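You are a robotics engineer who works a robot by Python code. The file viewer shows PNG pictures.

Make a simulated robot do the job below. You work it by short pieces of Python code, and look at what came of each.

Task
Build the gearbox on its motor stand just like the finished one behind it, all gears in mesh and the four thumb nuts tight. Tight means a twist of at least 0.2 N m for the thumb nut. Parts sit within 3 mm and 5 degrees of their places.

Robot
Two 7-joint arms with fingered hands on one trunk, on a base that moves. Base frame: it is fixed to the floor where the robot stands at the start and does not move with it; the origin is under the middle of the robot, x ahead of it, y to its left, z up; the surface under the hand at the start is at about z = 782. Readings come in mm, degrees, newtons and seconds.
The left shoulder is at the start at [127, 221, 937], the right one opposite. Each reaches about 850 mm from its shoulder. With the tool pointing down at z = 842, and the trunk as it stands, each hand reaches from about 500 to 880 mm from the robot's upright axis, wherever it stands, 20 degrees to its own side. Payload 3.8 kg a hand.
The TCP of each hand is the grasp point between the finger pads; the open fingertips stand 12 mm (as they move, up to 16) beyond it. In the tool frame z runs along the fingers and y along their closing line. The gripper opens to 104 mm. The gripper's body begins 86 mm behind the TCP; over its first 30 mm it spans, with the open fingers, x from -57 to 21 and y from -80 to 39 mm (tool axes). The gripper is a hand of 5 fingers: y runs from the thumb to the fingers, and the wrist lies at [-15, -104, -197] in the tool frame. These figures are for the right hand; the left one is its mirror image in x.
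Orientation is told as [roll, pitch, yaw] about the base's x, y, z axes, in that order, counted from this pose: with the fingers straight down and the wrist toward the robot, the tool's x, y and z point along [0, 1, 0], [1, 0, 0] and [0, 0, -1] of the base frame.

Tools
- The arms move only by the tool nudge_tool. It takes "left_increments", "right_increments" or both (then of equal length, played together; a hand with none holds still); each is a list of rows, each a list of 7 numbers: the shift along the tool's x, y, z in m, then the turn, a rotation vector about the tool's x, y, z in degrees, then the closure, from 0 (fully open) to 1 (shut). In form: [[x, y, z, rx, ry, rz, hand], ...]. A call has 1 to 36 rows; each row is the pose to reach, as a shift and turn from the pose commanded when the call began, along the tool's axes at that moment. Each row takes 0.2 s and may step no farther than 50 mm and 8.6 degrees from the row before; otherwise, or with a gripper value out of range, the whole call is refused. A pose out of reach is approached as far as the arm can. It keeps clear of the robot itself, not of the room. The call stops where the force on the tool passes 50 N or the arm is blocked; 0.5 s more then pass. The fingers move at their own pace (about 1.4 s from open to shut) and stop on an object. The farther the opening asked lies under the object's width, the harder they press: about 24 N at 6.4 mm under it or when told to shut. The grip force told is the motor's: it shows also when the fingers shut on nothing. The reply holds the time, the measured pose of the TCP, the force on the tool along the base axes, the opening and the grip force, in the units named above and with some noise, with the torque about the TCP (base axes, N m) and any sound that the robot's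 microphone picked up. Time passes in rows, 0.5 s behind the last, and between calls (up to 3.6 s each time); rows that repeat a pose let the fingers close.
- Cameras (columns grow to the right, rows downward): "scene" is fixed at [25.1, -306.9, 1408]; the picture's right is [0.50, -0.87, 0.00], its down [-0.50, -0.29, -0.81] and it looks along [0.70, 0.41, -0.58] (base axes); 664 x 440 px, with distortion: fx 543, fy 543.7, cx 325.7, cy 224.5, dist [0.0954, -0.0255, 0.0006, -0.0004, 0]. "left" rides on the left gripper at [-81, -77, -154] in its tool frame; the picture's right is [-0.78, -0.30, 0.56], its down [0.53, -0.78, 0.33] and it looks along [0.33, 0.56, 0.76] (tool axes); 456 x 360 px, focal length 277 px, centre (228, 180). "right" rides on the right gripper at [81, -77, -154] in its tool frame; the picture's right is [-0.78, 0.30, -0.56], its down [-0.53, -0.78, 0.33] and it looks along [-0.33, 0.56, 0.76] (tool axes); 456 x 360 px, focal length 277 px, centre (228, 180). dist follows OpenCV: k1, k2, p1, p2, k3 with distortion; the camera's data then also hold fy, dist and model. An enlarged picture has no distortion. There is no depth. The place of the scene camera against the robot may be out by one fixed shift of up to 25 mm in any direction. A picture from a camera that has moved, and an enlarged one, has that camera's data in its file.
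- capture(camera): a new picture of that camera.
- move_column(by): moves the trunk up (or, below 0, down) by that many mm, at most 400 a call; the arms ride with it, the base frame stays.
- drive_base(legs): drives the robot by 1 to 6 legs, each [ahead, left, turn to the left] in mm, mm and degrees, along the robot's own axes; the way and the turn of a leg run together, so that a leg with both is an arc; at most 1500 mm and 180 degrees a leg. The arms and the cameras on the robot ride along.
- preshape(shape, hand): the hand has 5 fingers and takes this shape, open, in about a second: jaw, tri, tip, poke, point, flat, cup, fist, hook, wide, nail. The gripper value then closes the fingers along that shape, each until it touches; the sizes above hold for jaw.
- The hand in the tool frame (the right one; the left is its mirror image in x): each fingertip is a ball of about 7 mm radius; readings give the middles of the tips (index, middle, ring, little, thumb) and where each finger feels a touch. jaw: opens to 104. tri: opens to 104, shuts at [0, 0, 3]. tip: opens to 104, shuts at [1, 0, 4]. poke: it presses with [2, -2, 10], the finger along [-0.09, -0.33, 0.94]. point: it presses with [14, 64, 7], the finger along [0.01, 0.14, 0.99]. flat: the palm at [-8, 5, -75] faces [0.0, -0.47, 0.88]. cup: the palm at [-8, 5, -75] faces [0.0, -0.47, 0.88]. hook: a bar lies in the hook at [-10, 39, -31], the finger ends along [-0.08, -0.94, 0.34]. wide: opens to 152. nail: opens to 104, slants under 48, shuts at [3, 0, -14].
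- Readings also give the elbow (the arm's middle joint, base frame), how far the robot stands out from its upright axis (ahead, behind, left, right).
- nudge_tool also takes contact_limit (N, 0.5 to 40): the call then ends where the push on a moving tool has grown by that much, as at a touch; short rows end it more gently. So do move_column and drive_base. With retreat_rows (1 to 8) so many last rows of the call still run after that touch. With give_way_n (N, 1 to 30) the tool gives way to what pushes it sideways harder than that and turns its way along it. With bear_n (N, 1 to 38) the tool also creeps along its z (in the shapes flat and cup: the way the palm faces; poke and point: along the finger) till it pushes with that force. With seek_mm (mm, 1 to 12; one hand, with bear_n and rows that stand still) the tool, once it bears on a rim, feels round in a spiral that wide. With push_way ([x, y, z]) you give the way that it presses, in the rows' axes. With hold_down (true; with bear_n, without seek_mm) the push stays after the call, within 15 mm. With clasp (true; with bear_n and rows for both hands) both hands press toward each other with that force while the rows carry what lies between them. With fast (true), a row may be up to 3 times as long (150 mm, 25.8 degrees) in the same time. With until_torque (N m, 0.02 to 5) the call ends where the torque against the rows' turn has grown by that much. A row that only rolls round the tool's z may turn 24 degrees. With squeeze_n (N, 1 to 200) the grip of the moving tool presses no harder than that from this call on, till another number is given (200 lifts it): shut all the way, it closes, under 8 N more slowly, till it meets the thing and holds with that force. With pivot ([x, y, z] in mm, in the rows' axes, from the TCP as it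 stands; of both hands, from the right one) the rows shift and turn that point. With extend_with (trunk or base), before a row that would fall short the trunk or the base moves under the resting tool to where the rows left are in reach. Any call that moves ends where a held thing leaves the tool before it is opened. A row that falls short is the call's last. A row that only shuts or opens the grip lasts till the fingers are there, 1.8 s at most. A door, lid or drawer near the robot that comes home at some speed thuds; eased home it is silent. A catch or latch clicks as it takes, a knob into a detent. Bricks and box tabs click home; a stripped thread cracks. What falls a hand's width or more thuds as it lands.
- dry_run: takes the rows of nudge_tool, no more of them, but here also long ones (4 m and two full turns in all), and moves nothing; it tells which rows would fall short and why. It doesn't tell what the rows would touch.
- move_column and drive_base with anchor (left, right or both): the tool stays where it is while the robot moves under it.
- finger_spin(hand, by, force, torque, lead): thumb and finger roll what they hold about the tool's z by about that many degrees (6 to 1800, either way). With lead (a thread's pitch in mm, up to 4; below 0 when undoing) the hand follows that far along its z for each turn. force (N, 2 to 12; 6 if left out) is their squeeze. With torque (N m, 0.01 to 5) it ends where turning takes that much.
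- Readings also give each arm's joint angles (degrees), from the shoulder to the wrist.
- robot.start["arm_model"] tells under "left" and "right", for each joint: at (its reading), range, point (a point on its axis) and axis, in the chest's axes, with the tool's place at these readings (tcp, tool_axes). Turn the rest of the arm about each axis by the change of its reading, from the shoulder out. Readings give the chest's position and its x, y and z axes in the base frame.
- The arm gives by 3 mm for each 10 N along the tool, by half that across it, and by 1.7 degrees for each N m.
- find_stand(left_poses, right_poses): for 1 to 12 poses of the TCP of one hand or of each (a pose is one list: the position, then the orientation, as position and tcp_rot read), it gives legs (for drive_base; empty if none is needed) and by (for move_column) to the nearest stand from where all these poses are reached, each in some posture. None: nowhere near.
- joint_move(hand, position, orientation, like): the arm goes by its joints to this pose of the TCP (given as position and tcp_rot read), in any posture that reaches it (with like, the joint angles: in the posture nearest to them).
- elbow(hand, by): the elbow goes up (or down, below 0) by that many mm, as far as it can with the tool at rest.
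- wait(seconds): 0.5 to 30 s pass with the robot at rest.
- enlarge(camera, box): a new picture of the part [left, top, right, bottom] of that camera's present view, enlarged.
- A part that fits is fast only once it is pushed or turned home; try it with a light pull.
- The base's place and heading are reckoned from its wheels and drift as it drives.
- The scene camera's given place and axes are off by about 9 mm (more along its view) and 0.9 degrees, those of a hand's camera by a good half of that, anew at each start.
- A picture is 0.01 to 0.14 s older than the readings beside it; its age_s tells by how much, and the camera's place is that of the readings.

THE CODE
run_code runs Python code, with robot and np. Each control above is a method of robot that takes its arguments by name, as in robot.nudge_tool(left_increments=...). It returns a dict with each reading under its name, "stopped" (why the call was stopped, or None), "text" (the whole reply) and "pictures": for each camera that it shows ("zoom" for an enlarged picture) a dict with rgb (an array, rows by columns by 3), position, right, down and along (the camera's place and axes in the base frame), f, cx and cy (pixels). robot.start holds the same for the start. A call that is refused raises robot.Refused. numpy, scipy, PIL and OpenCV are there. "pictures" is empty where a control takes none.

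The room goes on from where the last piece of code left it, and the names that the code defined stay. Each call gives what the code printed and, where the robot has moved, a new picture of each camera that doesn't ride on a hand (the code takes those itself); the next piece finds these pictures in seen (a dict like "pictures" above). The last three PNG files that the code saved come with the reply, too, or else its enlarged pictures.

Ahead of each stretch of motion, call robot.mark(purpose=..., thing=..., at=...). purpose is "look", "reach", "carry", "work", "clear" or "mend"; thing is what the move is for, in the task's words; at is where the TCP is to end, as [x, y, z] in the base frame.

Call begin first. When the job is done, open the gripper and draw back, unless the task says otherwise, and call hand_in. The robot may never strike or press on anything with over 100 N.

Request:
begin()

```text
The code runs in /workdir/runs/start0.
clock: 0.0
left_position: [468.4, 297.1, 1040.5]
left_tcp_rot: [0.0, 0.0, 0.0]
left_force: [0.3, -1.1, 0.5]
left_moment: [-0.03, 0.02, -0.01]
left_gripper_width: 103.9
left_gripper_force: 0.0
left_shape: jaw
left_fingertips: [[-6.2, 57.8, 2.6], [11.4, 58.9, 3.8], [28.0, 60.3, -0.7], [43.0, 56.9, -19.5], [-0.2, -60.1, 1.7]]
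left_joint angles: [124.4, 67.4, -41.6, 112.7, 89.2, -115.2, 40.8]
left_elbow: [251.4, 484.3, 982.9]
right_position: [490.1, -67.9, 1100.6]
right_tcp_rot: [0.0, 0.1, 0.0]
right_force: [-0.3, 0.1, 0.3]
right_moment: [0.01, -0.04, -0.01]
right_gripper_width: 103.7
right_gripper_force: 0.1
right_shape: jaw
right_fingertips: [[5.5, 58.4, 3.3], [-11.4, 59.4, 3.6], [-27.5, 59.8, 0.4], [-43.1, 57.1, -18.5], [-0.5, -59.0, 2.3]]
right_joint angles: [147.5, 28.9, -63.1, 94.4, -91.8, 115.2, -115.7]
right_elbow: [343.7, -336.9, 1092.5]
trunk travel left (down, up): [-50.0, 406.0]
robot x, y, heading: [-3.3, 0.1, -0.0]
stands out: [566.0, 316.0, 560.0, 415.0]
chest position: [90.6, -0.0, 952.9]
chest axes: [[0.9097, 0.0, -0.4153], [0.0, 1.0, -0.0001], [0.4153, 0.0001, 0.9097]]
at 0 s; pictures: scene
```

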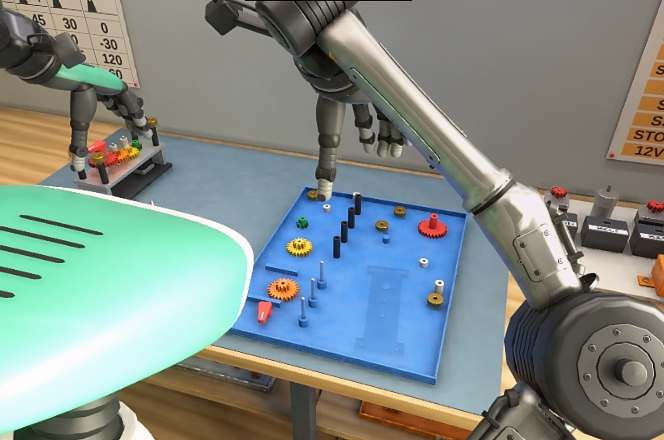

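```python
from PIL import Image
import cv2, json
print(robot.start.keys())
for k,v in robot.start.items():
    if k not in('pictures','text'): print(k, v if k!='arm_model' else json.dumps(v)[:3000])
for k,v in robot.start['pictures'].items(): print(k,{a:b for a,b in v.items() if a!='rgb'})
def save(p,name,scale=1):
    im=Image.fromarray(p['rgb'] if isinstance(p,dict) else p)
    if scale!=1: im=im.resize((int(im.width*scale),int(im.height*scale)),Image.LANCZOS)
    im.save(name)
L=robot.capture(camera='left')['pictures']['left']; R=robot.capture(camera='right')['pictures']['right']
save(L,'L.png',2);save(R,'R.png',2)
z=robot.enlarge(camera='scene',box=[220,170,480,400])['pictures']['zoom']; save(z,'z.png')
print({a:b for a,b in z.items() if a!='rgb'}, z['rgb'].shape)
print({a:b for a,b in L.items() if a!='rgb'})
```

```text
dict_keys(['stopped', 'text', 'clock', 'left_position', 'left_tcp_rot', 'left_force', 'left_moment', 'left_gripper_width', 'left_gripper_force', 'left_shape', 'left_fingertips', 'left_joint angles', 'left_elbow', 'right_position', 'right_tcp_rot', 'right_force', 'right_moment', 'right_gripper_width', 'right_gripper_force', 'right_shape', 'right_fingertips', 'right_joint angles', 'right_elbow', 'trunk travel left (down, up)', 'robot x, y, heading', 'stands out', 'chest position', 'chest axes', 'pictures', 'arm_model'])
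stopped None
clock 0.0
left_position [468.4, 297.1, 1040.5]
left_tcp_rot [0.0, 0.0, 0.0]
left_force [0.3, -1.1, 0.5]
left_moment [-0.03, 0.02, -0.01]
left_gripper_width 103.9
left_gripper_force 0.0
left_shape jaw
left_fingertips [[-6.2, 57.8, 2.6], [11.4, 58.9, 3.8], [28.0, 60.3, -0.7], [43.0, 56.9, -19.5], [-0.2, -60.1, 1.7]]
left_joint angles [124.4, 67.4, -41.6, 112.7, 89.2, -115.2, 40.8]
left_elbow [251.4, 484.3, 982.9]
right_position [490.1, -67.9, 1100.6]
right_tcp_rot [0.0, 0.1, 0.0]
right_force [-0.3, 0.1, 0.3]
right_moment [0.01, -0.04, -0.01]
right_gripper_width 103.7
right_gripper_force 0.1
right_shape jaw
right_fingertips [[5.5, 58.4, 3.3], [-11.4, 59.4, 3.6], [-27.5, 59.8, 0.4], [-43.1, 57.1, -18.5], [-0.5, -59.0, 2.3]]
right_joint angles [147.5, 28.9, -63.1, 94.4, -91.8, 115.2, -115.7]
right_elbow [343.7, -336.9, 1092.5]
trunk travel left (down, up) [-50.0, 406.0]
robot x, y, heading [-3.3, 0.1, -0.0]
stands out [566.0, 316.0, 560.0, 415.0]
chest position [90.6, -0.0, 952.9]
chest axes [[0.9097, 0.0, -0.4153], [0.0, 1.0, -0.0001], [0.4153, 0.0001, 0.9097]]
arm_model {"left": {"at": [124.42, 67.4, -41.56, 112.69, 89.22, -115.17, 40.8], "range": [[-66.0, 170.0], [-23.0, 147.0], [-147.0, 147.0], [2.0, 144.0], [-164.0, 164.0], [-115.0, 115.0], [-172.0, 172.0]], "point": [[39.6, 152.0, 0.1], [39.6, 221.0, 0.1], [67.3, 301.9, 19.2], [134.5, 483.1, 92.1], [139.2, 443.3, 193.5], [128.8, 311.4, 373.1], [177.1, 311.4, 346.9]], "axis": [[0.0, -1.0, -0.0001], [-0.5656, -0.0001, 0.8247], [-0.3169, -0.9232, -0.2174], [0.9449, -0.2875, -0.1564], [0.0467, 0.5914, -0.805], [-0.311, -0.7572, -0.5743], [-0.879, -0.0006, 0.4768]], "slides": [false, false, false, false, false, false, false], "tcp": [305.7, 296.5, 237.0], "tool_axes": [[-0.0007, 1.0, 0.0], [0.9098, 0.0006, 0.4151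], [0.4151, 0.0003, -0.9098]]}, "right": {"at": [147.5, 28.87, -63.06, 94.39, -91.84, 115.16, -115.73], "range": [[-66.0, 170.0], [-23.0, 147.0], [-147.0, 147.0], [2.0, 144.0], [-164.0, 164.0], [-115.0, 115.0], [-172.0, 172.0]], "point": [[39.6, -152.1, 0.1], [39.6, -221.2, 0.1], [80.8, -263.5, 64.8], [172.4, -339.1, 233.8], [166.4, -266.0, 314.5], [124.8, -84.2, 436.7], [173.1, -84.2, 410.5]], "axis": [[0.0, -1.0, -0.0001], [0.8436, 0.0001, -0.537], [0.4703, -0.4829, 0.7387], [-0.8695, -0.3968, 0.2942], [-0.1866, 0.8153, 0.5482], [-0.4293, 0.4342, -0.7919], [0.8792, 0.0001, -0.4765]], "slides": [false, false, false, false, false, false, false], "tcp": [301.7, -69.1, 300.7], "tool_axes": [[-0.0001, 1.0, 0.0001], [0.9096, 0.0, 0.4154], [0.4154, 0.0001, -0.9096]]}}
scene {'position': array([  25.1, -306.9, 1408. ]), 'right': array([ 0.4997, -0.8662,  0.    ]), 'down': array([-0.5038, -0.2907, -0.8134]), 'along': array([ 0.7046,  0.4065, -0.5817]), 'f': 543.0, 'cx': 325.7, 'cy': 224.5, 'fy': 543.7, 'dist': array([ 0.0954, -0.0255,  0.0006, -0.0004,  0.    ]), 'model': 'radial', 'age_s': 0.042}
right {'position': array([ 413.7,   13.9, 1256.3]), 'right': array([ 0.2961, -0.7757,  0.5573]), 'down': array([-0.7768, -0.5351, -0.332 ]), 'along': array([ 0.5558, -0.3346, -0.761 ]), 'f': 277.2, 'cx': 228.0, 'cy': 180.0, 'age_s': 0.026}
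left {'position': array([ 390.8,  214.3, 1193.9]), 'right': array([-0.2958, -0.7764, -0.5565]), 'down': array([-0.7778,  0.534 , -0.3314]), 'along': array([ 0.5545,  0.3349, -0.7618]), 'f': 277.2, 'cx': 228.0, 'cy': 180.0, 'age_s': 0.043}
{'position': array([  25.1, -306.9, 1408. ]), 'right': array([ 0.4997, -0.8662,  0.    ]), 'down': array([-0.5038, -0.2907, -0.8134]), 'along': array([ 0.7046,  0.4065, -0.5817]), 'f': 1049.6, 'cx': 285.6, 'cy': 105.0, 'age_s': 0.042} (441, 664, 3)
{'position': array([ 390.8,  214.3, 1193.9]), 'right': array([-0.2958, -0.7764, -0.5565]), 'down': array([-0.7778,  0.534 , -0.3314]), 'along': array([ 0.5545,  0.3349, -0.7618]), 'f': 277.2, 'cx': 228.0, 'cy': 180.0, 'age_s': 0.043}
at 0 s; pictures: L.png, R.png, z.png
```

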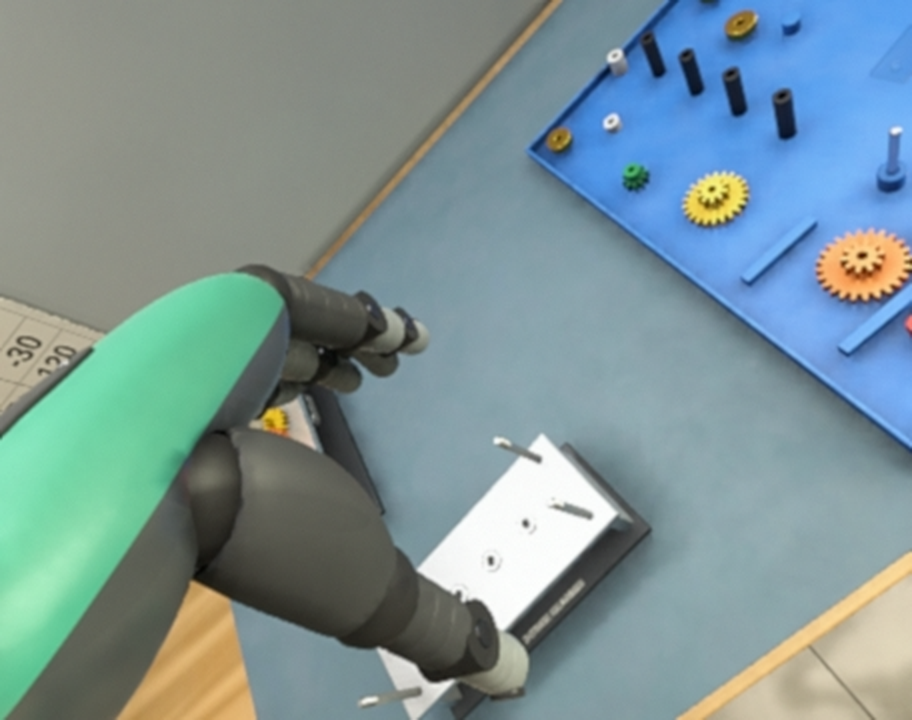

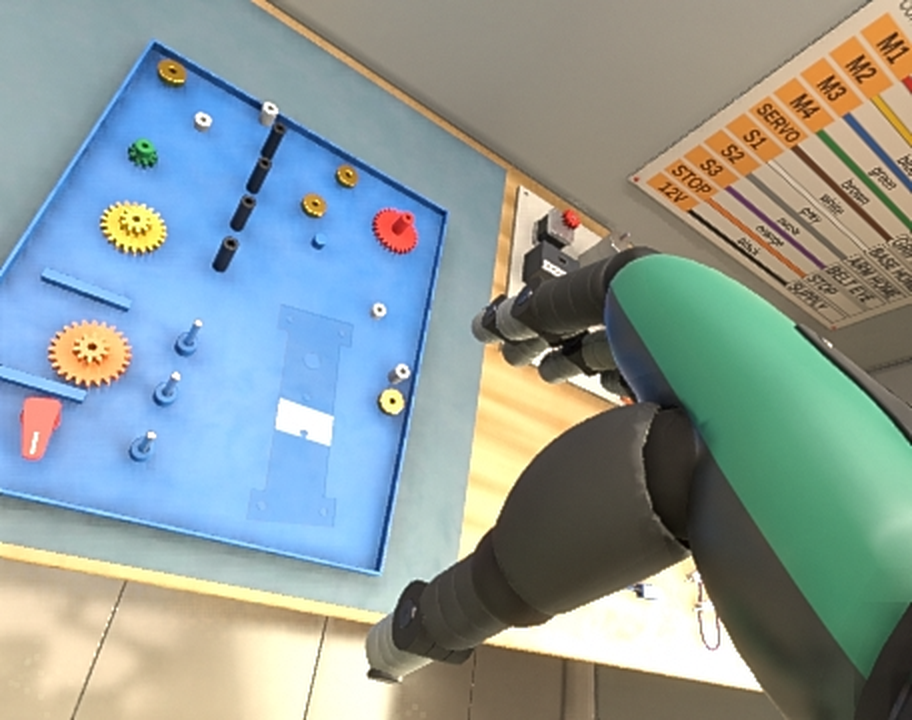

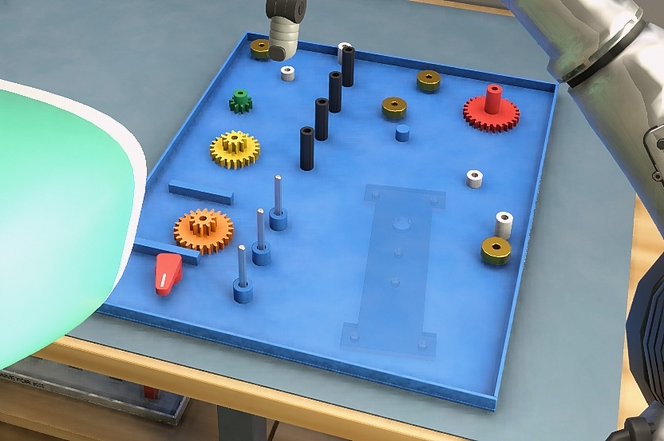

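```python
def zoom(cam,box,name=None):
    z=robot.enlarge(camera=cam,box=box)['pictures']['zoom']
    if name: save(z,name)
    return z
z1=zoom('scene',[60,105,185,205],'z1.png')
z2=zoom('scene',[245,235,355,335],'z2.png')
z3=zoom('scene',[280,180,400,270],'z3.png')
for z in (z1,z2,z3): print({a:b for a,b in z.items() if a!='rgb'}, z['rgb'].shape)
```

```text
{'position': array([  25.1, -306.9, 1408. ]), 'right': array([ 0.4997, -0.8662,  0.    ]), 'down': array([-0.5038, -0.2907, -0.8134]), 'along': array([ 0.7046,  0.4065, -0.5817]), 'f': 2417.1, 'cx': 1221.0, 'cy': 525.8, 'age_s': 0.042} (441, 664, 3)
{'position': array([  25.1, -306.9, 1408. ]), 'right': array([ 0.4997, -0.8662,  0.    ]), 'down': array([-0.5038, -0.2907, -0.8134]), 'along': array([ 0.7046,  0.4065, -0.5817]), 'f': 2407.4, 'cx': 445.5, 'cy': -46.5, 'age_s': 0.042} (441, 664, 3)
{'position': array([  25.1, -306.9, 1408. ]), 'right': array([ 0.4997, -0.8662,  0.    ]), 'down': array([-0.5038, -0.2907, -0.8134]), 'along': array([ 0.7046,  0.4065, -0.5817]), 'f': 2662.2, 'cx': 261.9, 'cy': 217.9, 'age_s': 0.042} (441, 664, 3)
at 0 s; pictures: z1.png, z2.png, z3.png
```

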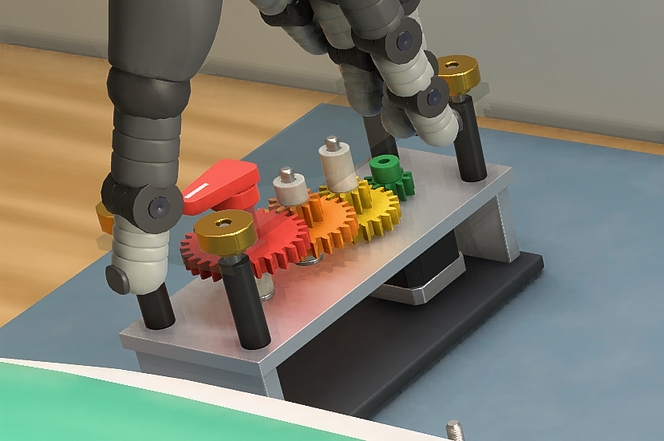

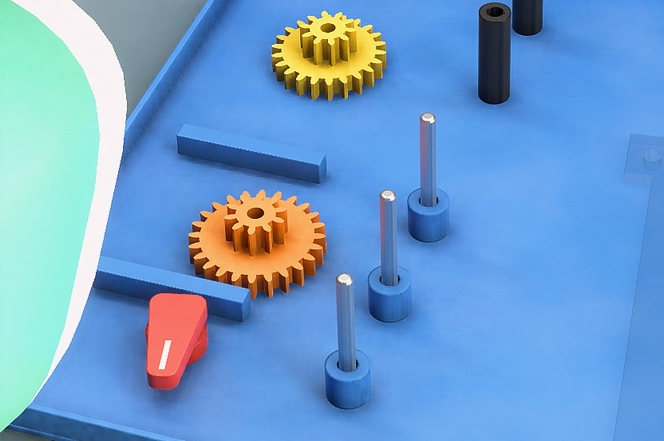

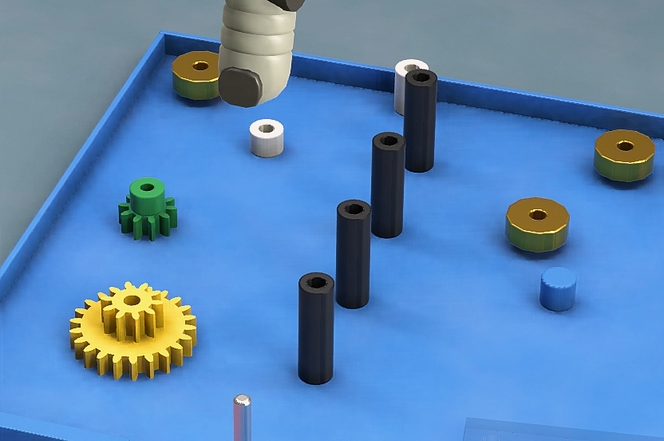

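```python
z1=zoom('scene',[85,125,150,190],'z1.png')
z2=zoom('scene',[70,140,135,205],'z2.png')
z3=zoom('scene',[110,105,175,170],'z3.png')
for z in (z1,z2,z3): print({a:b for a,b in z.items() if a!='rgb'}, z['rgb'].shape)
z1=zoom('scene',[75,115,165,190]); save(z1,'z1.png',2)
```

```text
{'position': array([  25.1, -306.9, 1408. ]), 'right': array([ 0.4997, -0.8662,  0.    ]), 'down': array([-0.5038, -0.2907, -0.8134]), 'along': array([ 0.7046,  0.4065, -0.5817]), 'f': 3721.8, 'cx': 1737.1, 'cy': 672.8, 'age_s': 0.042} (441, 664, 3)
{'position': array([  25.1, -306.9, 1408. ]), 'right': array([ 0.4997, -0.8662,  0.    ]), 'down': array([-0.5038, -0.2907, -0.8134]), 'along': array([ 0.7046,  0.4065, -0.5817]), 'f': 3731.2, 'cx': 1840.0, 'cy': 572.3, 'age_s': 0.042} (441, 664, 3)
{'position': array([  25.1, -306.9, 1408. ]), 'right': array([ 0.4997, -0.8662,  0.    ]), 'down': array([-0.5038, -0.2907, -0.8134]), 'along': array([ 0.7046,  0.4065, -0.5817]), 'f': 3712.7, 'cx': 1567.7, 'cy': 807.2, 'age_s': 0.042} (441, 664, 3)
at 0 s; pictures: z2.png, z3.png, z1.png
```

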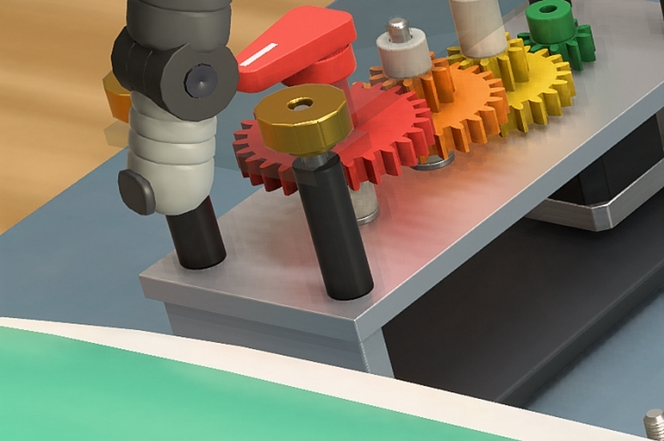

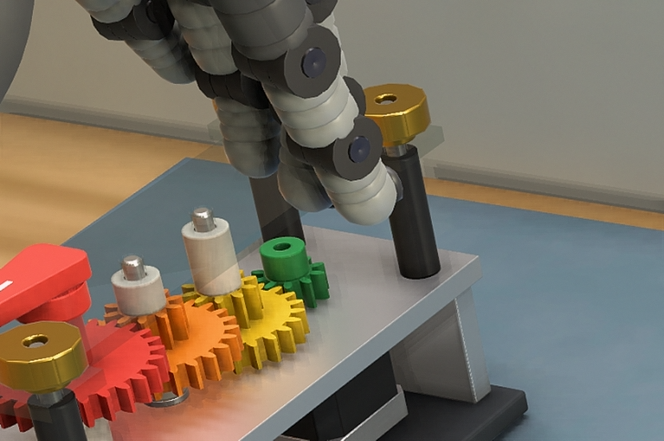

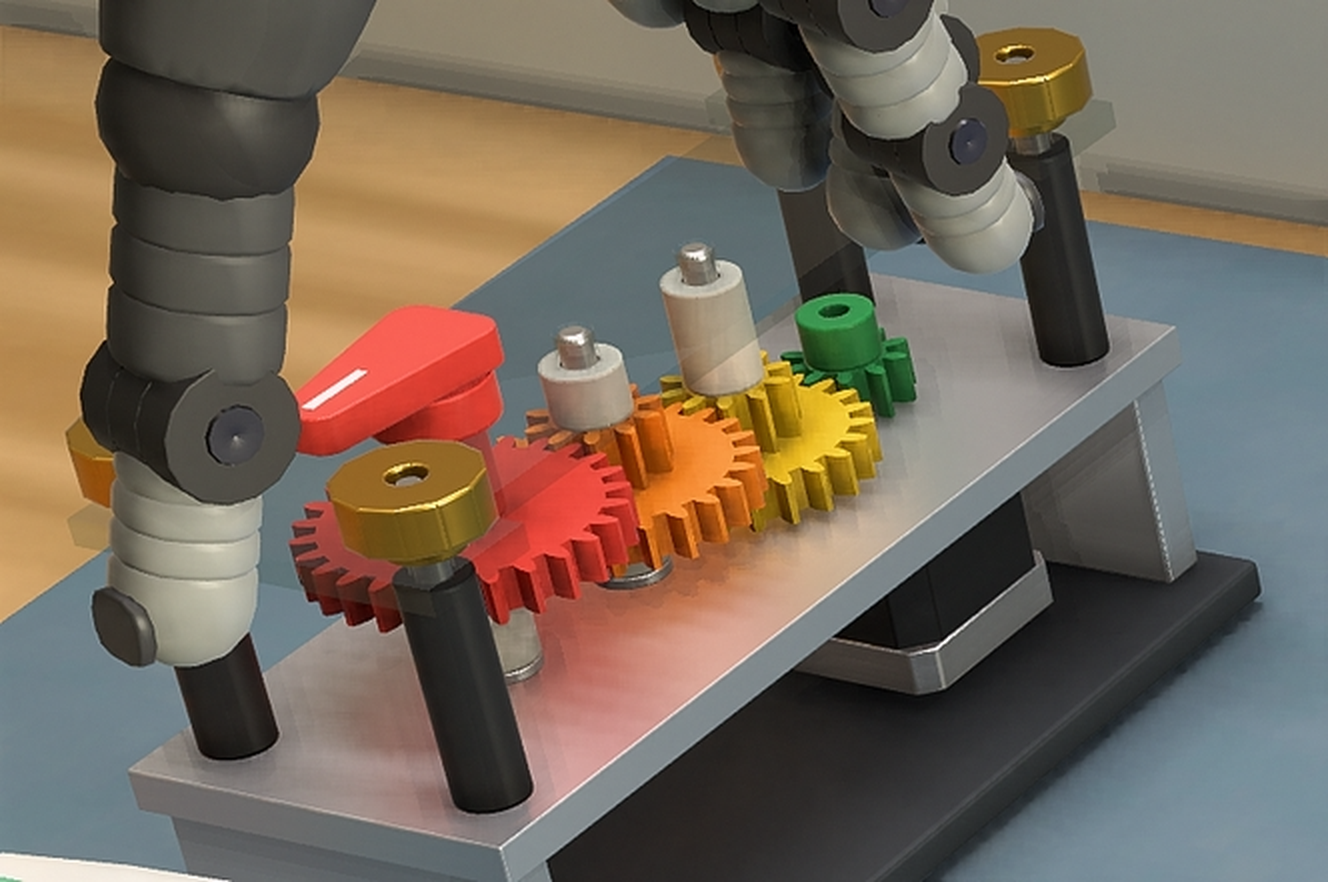

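```python
z1=zoom('left',[170,200,340,360]); save(z1,'z1.png',2)
z2=zoom('left',[110,170,210,270]); save(z2,'z2.png',2)
z3=zoom('left',[250,0,456,190]); save(z3,'z3.png',2)
for z in (z1,z2,z3): print({a:b for a,b in z.items() if a!='rgb'}, z['rgb'].shape)
```

```text
{'position': array([ 390.8,  214.3, 1193.9]), 'right': array([-0.2958, -0.7764, -0.5565]), 'down': array([-0.7778,  0.534 , -0.3314]), 'along': array([ 0.5545,  0.3349, -0.7618]), 'f': 623.8, 'cx': 167.2, 'cy': -45.0, 'age_s': 0.043} (360, 456, 3)
{'position': array([ 390.8,  214.3, 1193.9]), 'right': array([-0.2958, -0.7764, -0.5565]), 'down': array([-0.7778,  0.534 , -0.3314]), 'along': array([ 0.5545,  0.3349, -0.7618]), 'f': 998.0, 'cx': 472.8, 'cy': 36.0, 'age_s': 0.043} (360, 456, 3)
{'position': array([ 390.8,  214.3, 1193.9]), 'right': array([-0.2958, -0.7764, -0.5565]), 'down': array([-0.7778,  0.534 , -0.3314]), 'along': array([ 0.5545,  0.3349, -0.7618]), 'f': 525.3, 'cx': 24.0, 'cy': 341.1, 'age_s': 0.043} (360, 456, 3)
at 0 s; pictures: z1.png, z2.png, z3.png
```

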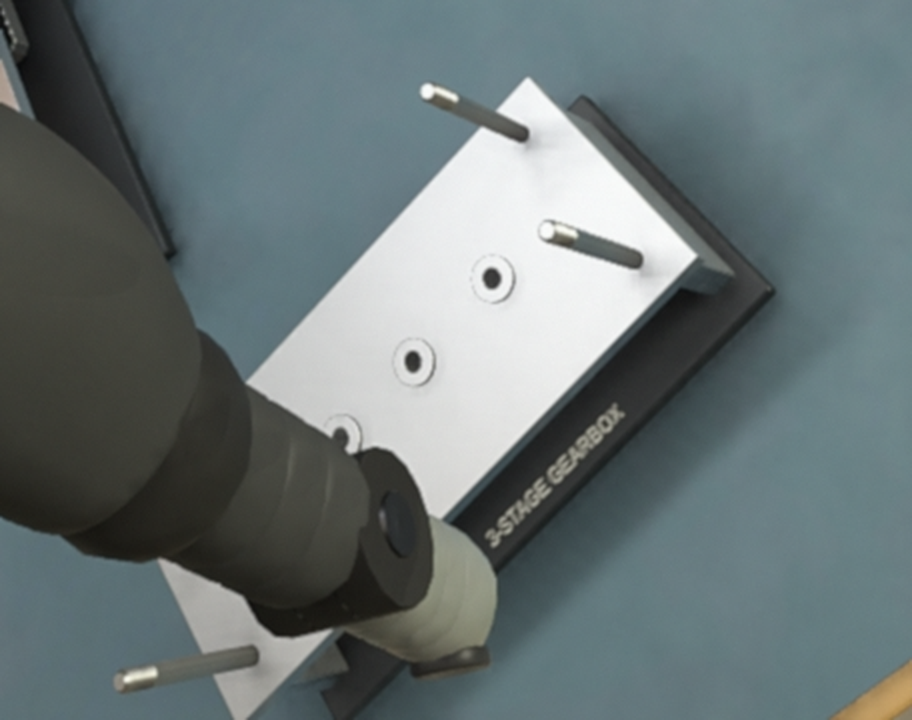

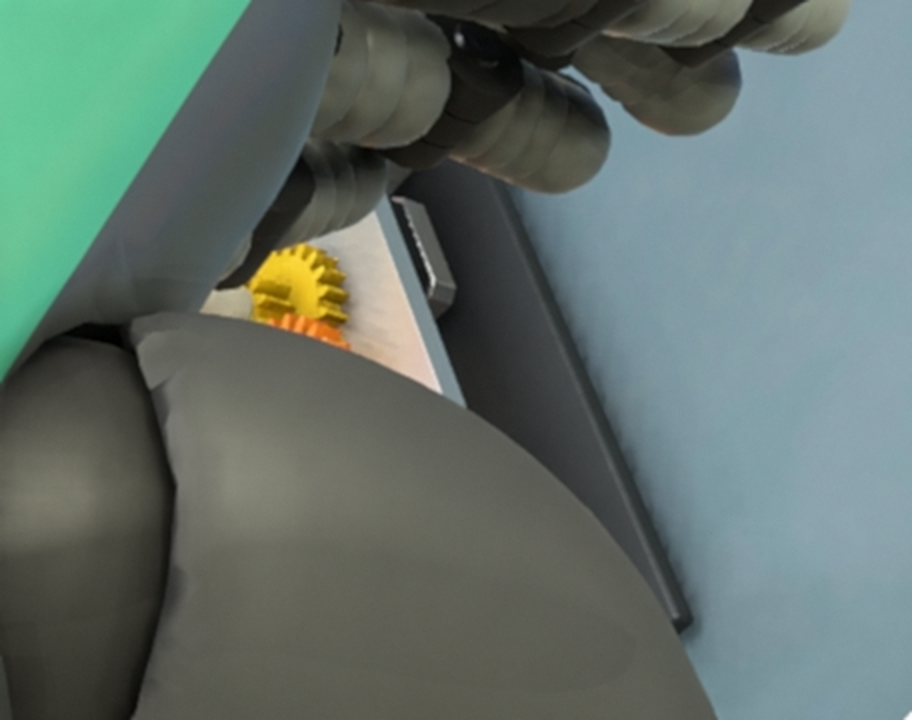

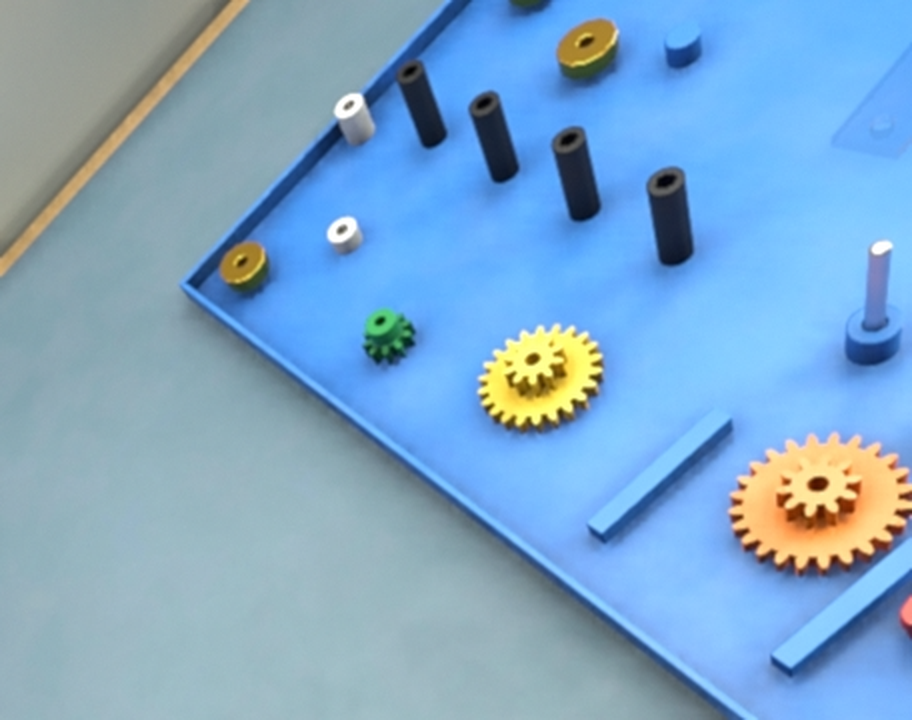

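```python
from scipy.spatial.transform import Rotation as Rot
from scipy.optimize import least_squares
np.set_printoptions(precision=1,suppress=True,linewidth=150)
R0=np.array([[0,1,0],[1,0,0],[0,0,-1.]]).T
def Rof(rpy): return Rot.from_euler('xyz',rpy,degrees=True).as_matrix()@R0
def rpyof(R): return Rot.from_matrix(R@R0.T).as_euler('xyz',degrees=True)
def ray(p,u,v):
    if 'dist' in p and p.get('dist') is not None:
        K=np.array([[p['f'],0,p['cx']],[0,p['fy'],p['cy']],[0,0,1]])
        x,y=cv2.undistortPoints(np.array([[[u,v]]],float),K,np.array(p['dist']))[0,0]
    else: x,y=(u-p['cx'])/p['f'],(v-p['cy'])/p['f']
    d=x*np.array(p['right'])+y*np.array(p['down'])+np.array(p['along'])
    return np.array(p['position'],float),d/np.linalg.norm(d)
def onz(p,u,v,z):
    o,d=ray(p,u,v); return o+d*(z-o[2])/d[2]
def proj(p,X):
    d=np.array(X,float)-p['position']; c=np.array([d@p['right'],d@p['down'],d@p['along']])
    return np.array([p['cx']+p['f']*c[0]/c[2],p['cy']+p['f']*c[1]/c[2]])
def tri(obs):
    A=np.zeros((3,3));b=np.zeros(3);rs=[ray(*o) for o in obs]
    for o,d in rs:
        M=np.eye(3)-np.outer(d,d);A+=M;b+=M@o
    X=np.linalg.solve(A,b)
    return X,[round(float(np.linalg.norm(np.cross(X-o,d))),1) for o,d in rs]
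S0=z; L0=L; R0p=R
S0=zoom('scene',[220,170,480,400])
pts={ # scene zoom px, right px(2x), left px(2x)
'nutA':((261,45),(172,70),(559,138)),
'spS1':((287,70),(203,118),(612,120)),
'spT1':((344,46),(270,107),(615,55)),
'green':((240,93),(145,145),(633,169)),
'yellow':((235,137),(131,220),(714,188)),
'orange':((203,215),(92,346),(862,256)),
'sl1':((348,49),(281,127),(647,37)),
'sl2':((335,74),(265,161),(686,54)),
'sl3':((321,101),(249,200),(731,73)),
'sl4':((306,130),(231,241),(783,94)),
'nutB':((428,75),(346,173),None),
'nutC':((394,102),(314,203),(740,21)),
'nutD':((496,246),(391,401),None),
'spS2':((474,175),(380,309),None),
'spT2':((504,216),(404,371),None),
'red':((494,88),(410,217),None),
'ax1':((278,177),(198,323),(896,131)),
'ax2':((260,210),(177,375),None),
'ax3':((242,246),(152,435),None),
'trayTL':((247,33),(154,41),(529,150)),
'trayTR':((558,85),(446,211),None),
'trayBR':((496,399),(381,572),None),
}
for k,(s,r,l) in pts.items():
    o=[(S0,*s),(R0p,r[0]/2,r[1]/2)]
    a=tri(o)
    b=tri([(R0p,r[0]/2,r[1]/2),(L0,l[0]/2,l[1]/2)]) if l else None
    print(k,a,b)
for nm,(u,v) in dict(stud1=(541,459),stud2=(591,516),stud3=(420,692),h1=(527,524),h2=(491,561),h3=(459,594),c1=(543,433),c2=(618,515)).items():
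    print(nm,onz(L0,u/2,v/2,840))
```

```text
nutA (array([828.3, 188. , 811.2]), [1.3, 1.3]) (array([857.6, 201.6, 775.1]), [2.2, 2.2])
spS1 (array([808.3, 144.4, 805.5]), [1.1, 1.1]) (array([830.8, 152.7, 775.1]), [2.3, 2.3])
spT1 (array([863.9, 107.3, 815.7]), [1.3, 1.3]) (array([892. , 113.8, 783.8]), [2.1, 2.1])
green (array([737.2, 157. , 815.2]), [1.1, 1.1]) (array([755.8, 166.6, 784.1]), [2.7, 2.7])
yellow (array([669.2, 122.9, 817.7]), [3.7, 3.7]) (array([678.5, 130.9, 794.5]), [1.1, 1.1])
orange (array([563.5,  85.9, 820.2]), [1.9, 1.9]) (array([570.7,  92.1, 788. ]), [2.4, 2.4])
sl1 (array([826.4,  84. , 840.4]), [1.0, 1.0]) (array([857.7,  89.6, 804.6]), [2.1, 2.1])
sl2 (array([782.3,  75.8, 838.4]), [1.3, 1.3]) (array([804.4,  80.1, 808.1]), [2.4, 2.4])
sl3 (array([734.7,  65.5, 839.2]), [1.3, 1.3]) (array([753.8,  69.2, 809. ]), [2.2, 2.2])
sl4 (array([690. ,  56.6, 837.8]), [1.2, 1.2]) (array([702.2,  59.2, 812.9]), [2.6, 2.6])
nutB (array([864.3,  12.3, 809.2]), [3.0, 3.0]) None
nutC (array([801.3,  21. , 811.6]), [2.8, 2.8]) (array([824.9,  22.7, 778.6]), [1.4, 1.4])
nutD (array([ 660.7, -137.5,  808.5]), [3.2, 3.2]) None
spS2 (array([742.9, -87.1, 806. ]), [1.7, 1.7]) None
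spT2 (array([ 690. , -133.3,  817.8]), [2.1, 2.1]) None
red (array([845.3, -64.5, 832.3]), [1.3, 1.3]) None
ax1 (array([606.4,  37.9, 850.2]), [1.9, 1.9]) (array([615.1,  40.3, 824.1]), [1.8, 1.8])
ax2 (array([563.7,  28.9, 850.6]), [1.3, 1.3]) None
ax3 (array([520. ,  19.3, 851.4]), [1.8, 1.8]) None
trayTL (array([847.1, 216.8, 807.4]), [1.0, 1.0]) (array([879.9, 233.3, 768.8]), [2.5, 2.5])
trayTR (array([ 924.8, -105.8,  801. ]), [3.0, 3.0]) None
trayBR (array([ 518.5, -192.4,  803.1]), [2.5, 2.5]) None
stud1 [535.4 335.8 840. ]
stud2 [485.  320.1 840. ]
stud3 [432.1 484.3 840. ]
h1 [499.7 363.8 840. ]
h2 [488.8 399.3 840. ]
h3 [478.7 431.8 840. ]
c1 [551.6 326.6 840. ]
c2 [478.  303.8 840. ]
at 0 s; pictures: 015_zoom.png
```

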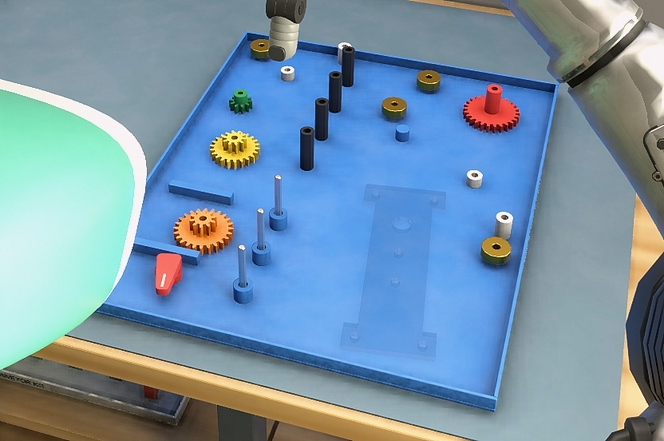

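```python
S=robot.capture(camera='scene')['pictures']['scene']
print('edge',[onz(S,u,v,790) for u,v in [(215,346),(330,376),(480,418)]], [onz(L0,u/2,v/2,782) for u,v in [(700,718),(910,570)]],[onz(R0p,u/2,v/2,782) for u,v in [(0,557),(370,618)]])
print('model',[onz(S,u,v,845) for u,v in [(74,181),(109,187),(163,144)]])
tray=[[845,195,795],[880,110,800],[880,12,795],[860,-66,815],[670,-140,795],[520,19,830],[490,90,800],[600,-100,790]]
st=[[535,336,870],[485,320,870],[432,484,870],[482,500,870]]
import itertools
def yawfor(p,sh): return float(np.degrees(np.arctan2(p[1]-sh[1],p[0]-sh[0])))
for name,lp,rp in [('L all',[p+[0,0,yawfor(p,(100,250))] for p in tray]+[p+[0,0,17] for p in st],None),
                   ('L all yaw0',[p+[0,0,0] for p in tray]+[p+[0,0,17] for p in st],None),
                   ('R all',None,[p+[0,0,15] for p in tray]+[p+[0,0,17] for p in st]),
                   ('R all y',None,[p+[0,0,15] for p in tray]+[p+[0,0,45] for p in st]),
                   ('L stand',[p+[0,0,17] for p in st],None)]:
    kw={}
    if lp: kw['left_poses']=lp
    if rp: kw['right_poses']=rp
    try:
        r=robot.find_stand(**kw); print(name,r['text'])
    except Exception as e: print(name,'ERR',e)
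```

```text
edge [array([424.3, 112.6, 790. ]), array([461.2, -62.3, 790. ]), array([ 501.9, -261.8,  790. ])] [array([364.5, 328.4, 782. ]), array([396.2, 184.1, 782. ])] [array([426.5,  54.1, 782. ]), array([ 483.9, -205.4,  782. ])]
model [array([587.3, 588.2, 845. ]), array([605.3, 513.4, 845. ]), array([792.5, 552.7, 845. ])]
L all legs: [[150.0, 0.0, 0.0], [0.0, 0.0, -60.0]]
by: 300.0
L all yaw0 legs: [[150.0, 0.0, 0.0], [0.0, 0.0, -60.0]]
by: 300.0
R all legs: [[150.0, 0.0, 0.0], [0.0, 0.0, 90.0]]
by: 300.0
R all y legs: [[150.0, 75.0, 0.0], [0.0, 0.0, 60.0]]
by: 300.0
L stand legs: []
by: 0.0
at 0 s; pictures: scene
```

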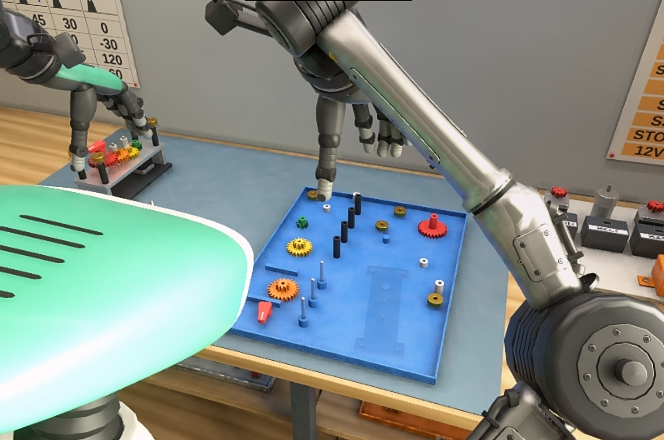

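```python
AM=robot.start['arm_model']
def fk(hand,q,elb=False):
    m=AM[hand]; Rr=np.eye(3); t=np.zeros(3); pts=[]; axs=[]
    for i in range(7):
        a=np.array(m['axis'][i]);a=a/np.linalg.norm(a);p=np.array(m['point'][i])
        pts.append(Rr@p+t); axs.append(Rr@a)
        Ri=Rot.from_rotvec(a*np.radians(q[i]-m['at'][i])).as_matrix()
        t=Rr@(p-Ri@p)+t; Rr=Rr@Ri
    P=Rr@np.array(m['tcp'])+t; A=Rr@np.array(m['tool_axes']).T
    return (P,A,np.array(pts),np.array(axs))
CH0=(np.array(robot.start['chest position']),np.array(robot.start['chest axes']).T)
for h in('left','right'):
    P,A,_,_=fk(h,AM[h]['at']); print(CH0[1]@P+CH0[0], (CH0[1]@A).round(2).tolist())
def ik(hand,P,Rw,chest=CH0,q0=None,it=80,margin=3):
    Pc=chest[1].T@(np.array(P)-chest[0]); Rc=chest[1].T@Rw
    rg=np.array(AM[hand]['range']); q=np.array(q0 if q0 is not None else AM[hand]['at'],float)
    lo,hi=rg[:,0]+margin,rg[:,1]-margin; q=np.clip(q,lo,hi)
    for k in range(it):
        p,A,pts,axs=fk(hand,q)
        e=np.r_[Pc-p,200*Rot.from_matrix(Rc@A.T).as_rotvec()]
        if np.linalg.norm(e)<0.5: break
        J=np.r_[np.cross(axs,p-pts).T,200*axs.T]
        free=np.ones(7,bool)
        for _ in range(3):
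            Jf=J*free
            dq=Jf.T@np.linalg.solve(Jf@Jf.T+400*np.eye(6),e*min(1,80/np.linalg.norm(e)))
            bad=((q<=lo)&(dq<0))|((q>=hi)&(dq>0))
            if not bad.any(): break
            free&=~bad
        q=np.clip(q+np.degrees(dq),lo,hi)
    return q,np.linalg.norm(e)
def chest_at(x,y,h,ch=CH0):
    Rz=Rot.from_euler('z',h,degrees=True).as_matrix()
    return (Rz@(ch[0]+[3.3,0,0])+[x,y,0],Rz@ch[1])
names=['nutA','spT1','nutB','red','nutD','ax3','pointer','plate']
for (bx,by,bh) in [(0,0,0),(60,60,12),(80,100,12)]:
  ch=chest_at(bx,by,bh); print('base',bx,by,bh)
  for hand in('left','right'):
    for nm,p in list(zip(names,tray))+[('st%d'%i,p) for i,p in enumerate(st)]:
        ok=[]
        for yw in range(-60,91,15):
            q,e=ik(hand,p,Rof([0,0,yw]),ch,it=40)
            if e<1: ok.append(yw)
        print('  ',hand,nm,ok)
```

```text
[ 467.1  296.5 1041.5] [[-0.0, 1.0, -0.0], [1.0, 0.0, 0.0], [0.0, -0.0, -1.0]]
[ 489.9  -69.1 1101.2] [[-0.0, 1.0, 0.0], [1.0, 0.0, 0.0], [0.0, 0.0, -1.0]]
base 0 0 0
   left nutA [-15, 0, 15, 30]
   left spT1 []
   left nutB []
   left red []
   left nutD [-60, -45, -30, -15, 0, 15, 30]
   left ax3 [-60, -45, -30, -15, 0, 15, 30, 45, 60, 75, 90]
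   left pointer [-60, -45, -30, -15, 0, 15, 30, 45, 60, 75, 90]
   left plate [-60, -45, -30, -15, 0, 15, 30, 45, 60]
   left st0 [-60, -45, -30, -15, 0, 15, 30, 45, 60, 75, 90]
   left st1 [-60, -45, -30, -15, 0, 15, 30, 45, 60]
   left st2 [-60, -45, -30, -15, 0, 15, 30, 45, 60, 75, 90]
   left st3 [-60, -45, -30, -15, 0, 15, 30, 45, 60, 90]
   right nutA []
   right spT1 []
   right nutB []
   right red []
   right nutD [-60, -45, -30, -15, 0, 15, 30]
   right ax3 [-60, -45, -30, -15, 0, 15, 30, 45, 60]
   right pointer [-60, -45, -30, -15, 0, 15, 30, 45, 60]
   right plate [-60, -45, -30, -15, 0, 15, 30, 45]
   right st0 []
   right st1 [60]
   right st2 []
   right st3 []
base 60 60 12
   left nutA [-15, 0, 15]
   left spT1 []
   left nutB []
   left red []
   left nutD []
   left ax3 [-60, -45, -30, -15, 0, 15, 30, 45, 60, 75]
   left pointer [-60, -45, -30, -15, 0, 15, 30, 45, 60, 75, 90]
   left plate [-60, -45, -30, -15, 0]
   left st0 [-60, -45, -30, -15, 0, 15, 30, 45, 60, 75, 90]
   left st1 [-60, -45, -30, -15, 0, 15, 30, 45, 60, 75, 90]
   left st2 [-60, -45, -30, -15, 0, 15, 30, 45, 60]
   left st3 [-60, -45, -30, -15, 0, 15, 30, 45, 60, 75]
   right nutA [-15, 0, 15, 30]
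   right spT1 [-30, -15, 0, 15, 30]
   right nutB [-45, -30, -15, 0, 15]
   right red [-60, -45, -30, -15, 0, 15]
   right nutD [-60, -45, -30, -15, 0, 15, 30]
   right ax3 [-60, -45, -30, 60]
   right pointer [-60, -45, -30, -15, 75]
   right plate [-60, -45, -30, -15, 0, 15, 30]
   right st0 [-30, -15, 0, 15, 30, 45, 60, 75]
   right st1 [-30, -15, 0, 15, 30, 45, 60, 75]
   right st2 []
   right st3 []
base 80 100 12
   left nutA [-30, -15, 0, 15, 30]
   left spT1 []
   left nutB []
   left red []
   left nutD []
   left ax3 [-60, -45, -30, -15, 0, 15, 30, 45]
   left pointer [-60, -45, -30, -15, 0, 15, 30, 45, 60, 75, 90]
   left plate [-60, -45, -30]
   left st0 [-60, -45, -30, -15, 0, 15, 30, 45, 60, 75, 90]
   left st1 [-60, -45, -30, 30, 45, 60, 75, 90]
   left st2 [-60, -45, -30, -15]
   left st3 [-60, -45, -30, -15, 0, 15, 30, 45, 60, 75]
   right nutA [-45, -30, -15, 0, 15, 30]
   right spT1 [-45, -30, -15, 0, 15, 30]
   right nutB [-60, -45, -30, -15, 0, 15]
   right red [-60, -45, -30, -15, 0, 15]
   right nutD [-60, -45, -30, -15, 0, 15]
   right ax3 [-60, -45]
   right pointer [-60, -45, -30]
   right plate [-60, -45, 30]
   right st0 [-45, -30, -15, 0, 15, 30, 45, 60, 75]
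   right st1 [-60, -45, -30, -15, 0, 15, 30, 45, 60, 75, 90]
   right st2 [45, 60, 75, 90]
   right st3 [60, 75]
at 0 s; pictures: none, as the robot has not moved
```

```python
a=zoom('scene',[0,300,330,440]); save(a,'z1.png',1.5)
b=zoom('scene',[400,195,470,250]); c=zoom('right',[175,90,225,135]); d=zoom('right',[0,185,50,240]); e=zoom('scene',[240,290,290,330])
def mosaic(ims,name,cols=2,w=664,h=441):
    ims=[Image.fromarray(i['rgb'] if isinstance(i,dict) else i) for i in ims]
    rows=(len(ims)+cols-1)//cols
    M=Image.new('RGB',(cols*w,rows*h))
    for k,i in enumerate(ims):
        s=min(w/i.width,h/i.height); M.paste(i.resize((int(i.width*s),int(i.height*s)),Image.LANCZOS),((k%cols)*w,(k//cols)*h))
    M.save(name)
mosaic([b,c,d,e],'z2.png')
f=zoom('right',[110,140,200,270]); save(f,'z3.png',2)
```

```text
at 0 s; pictures: z1.png, z2.png, z3.png
```

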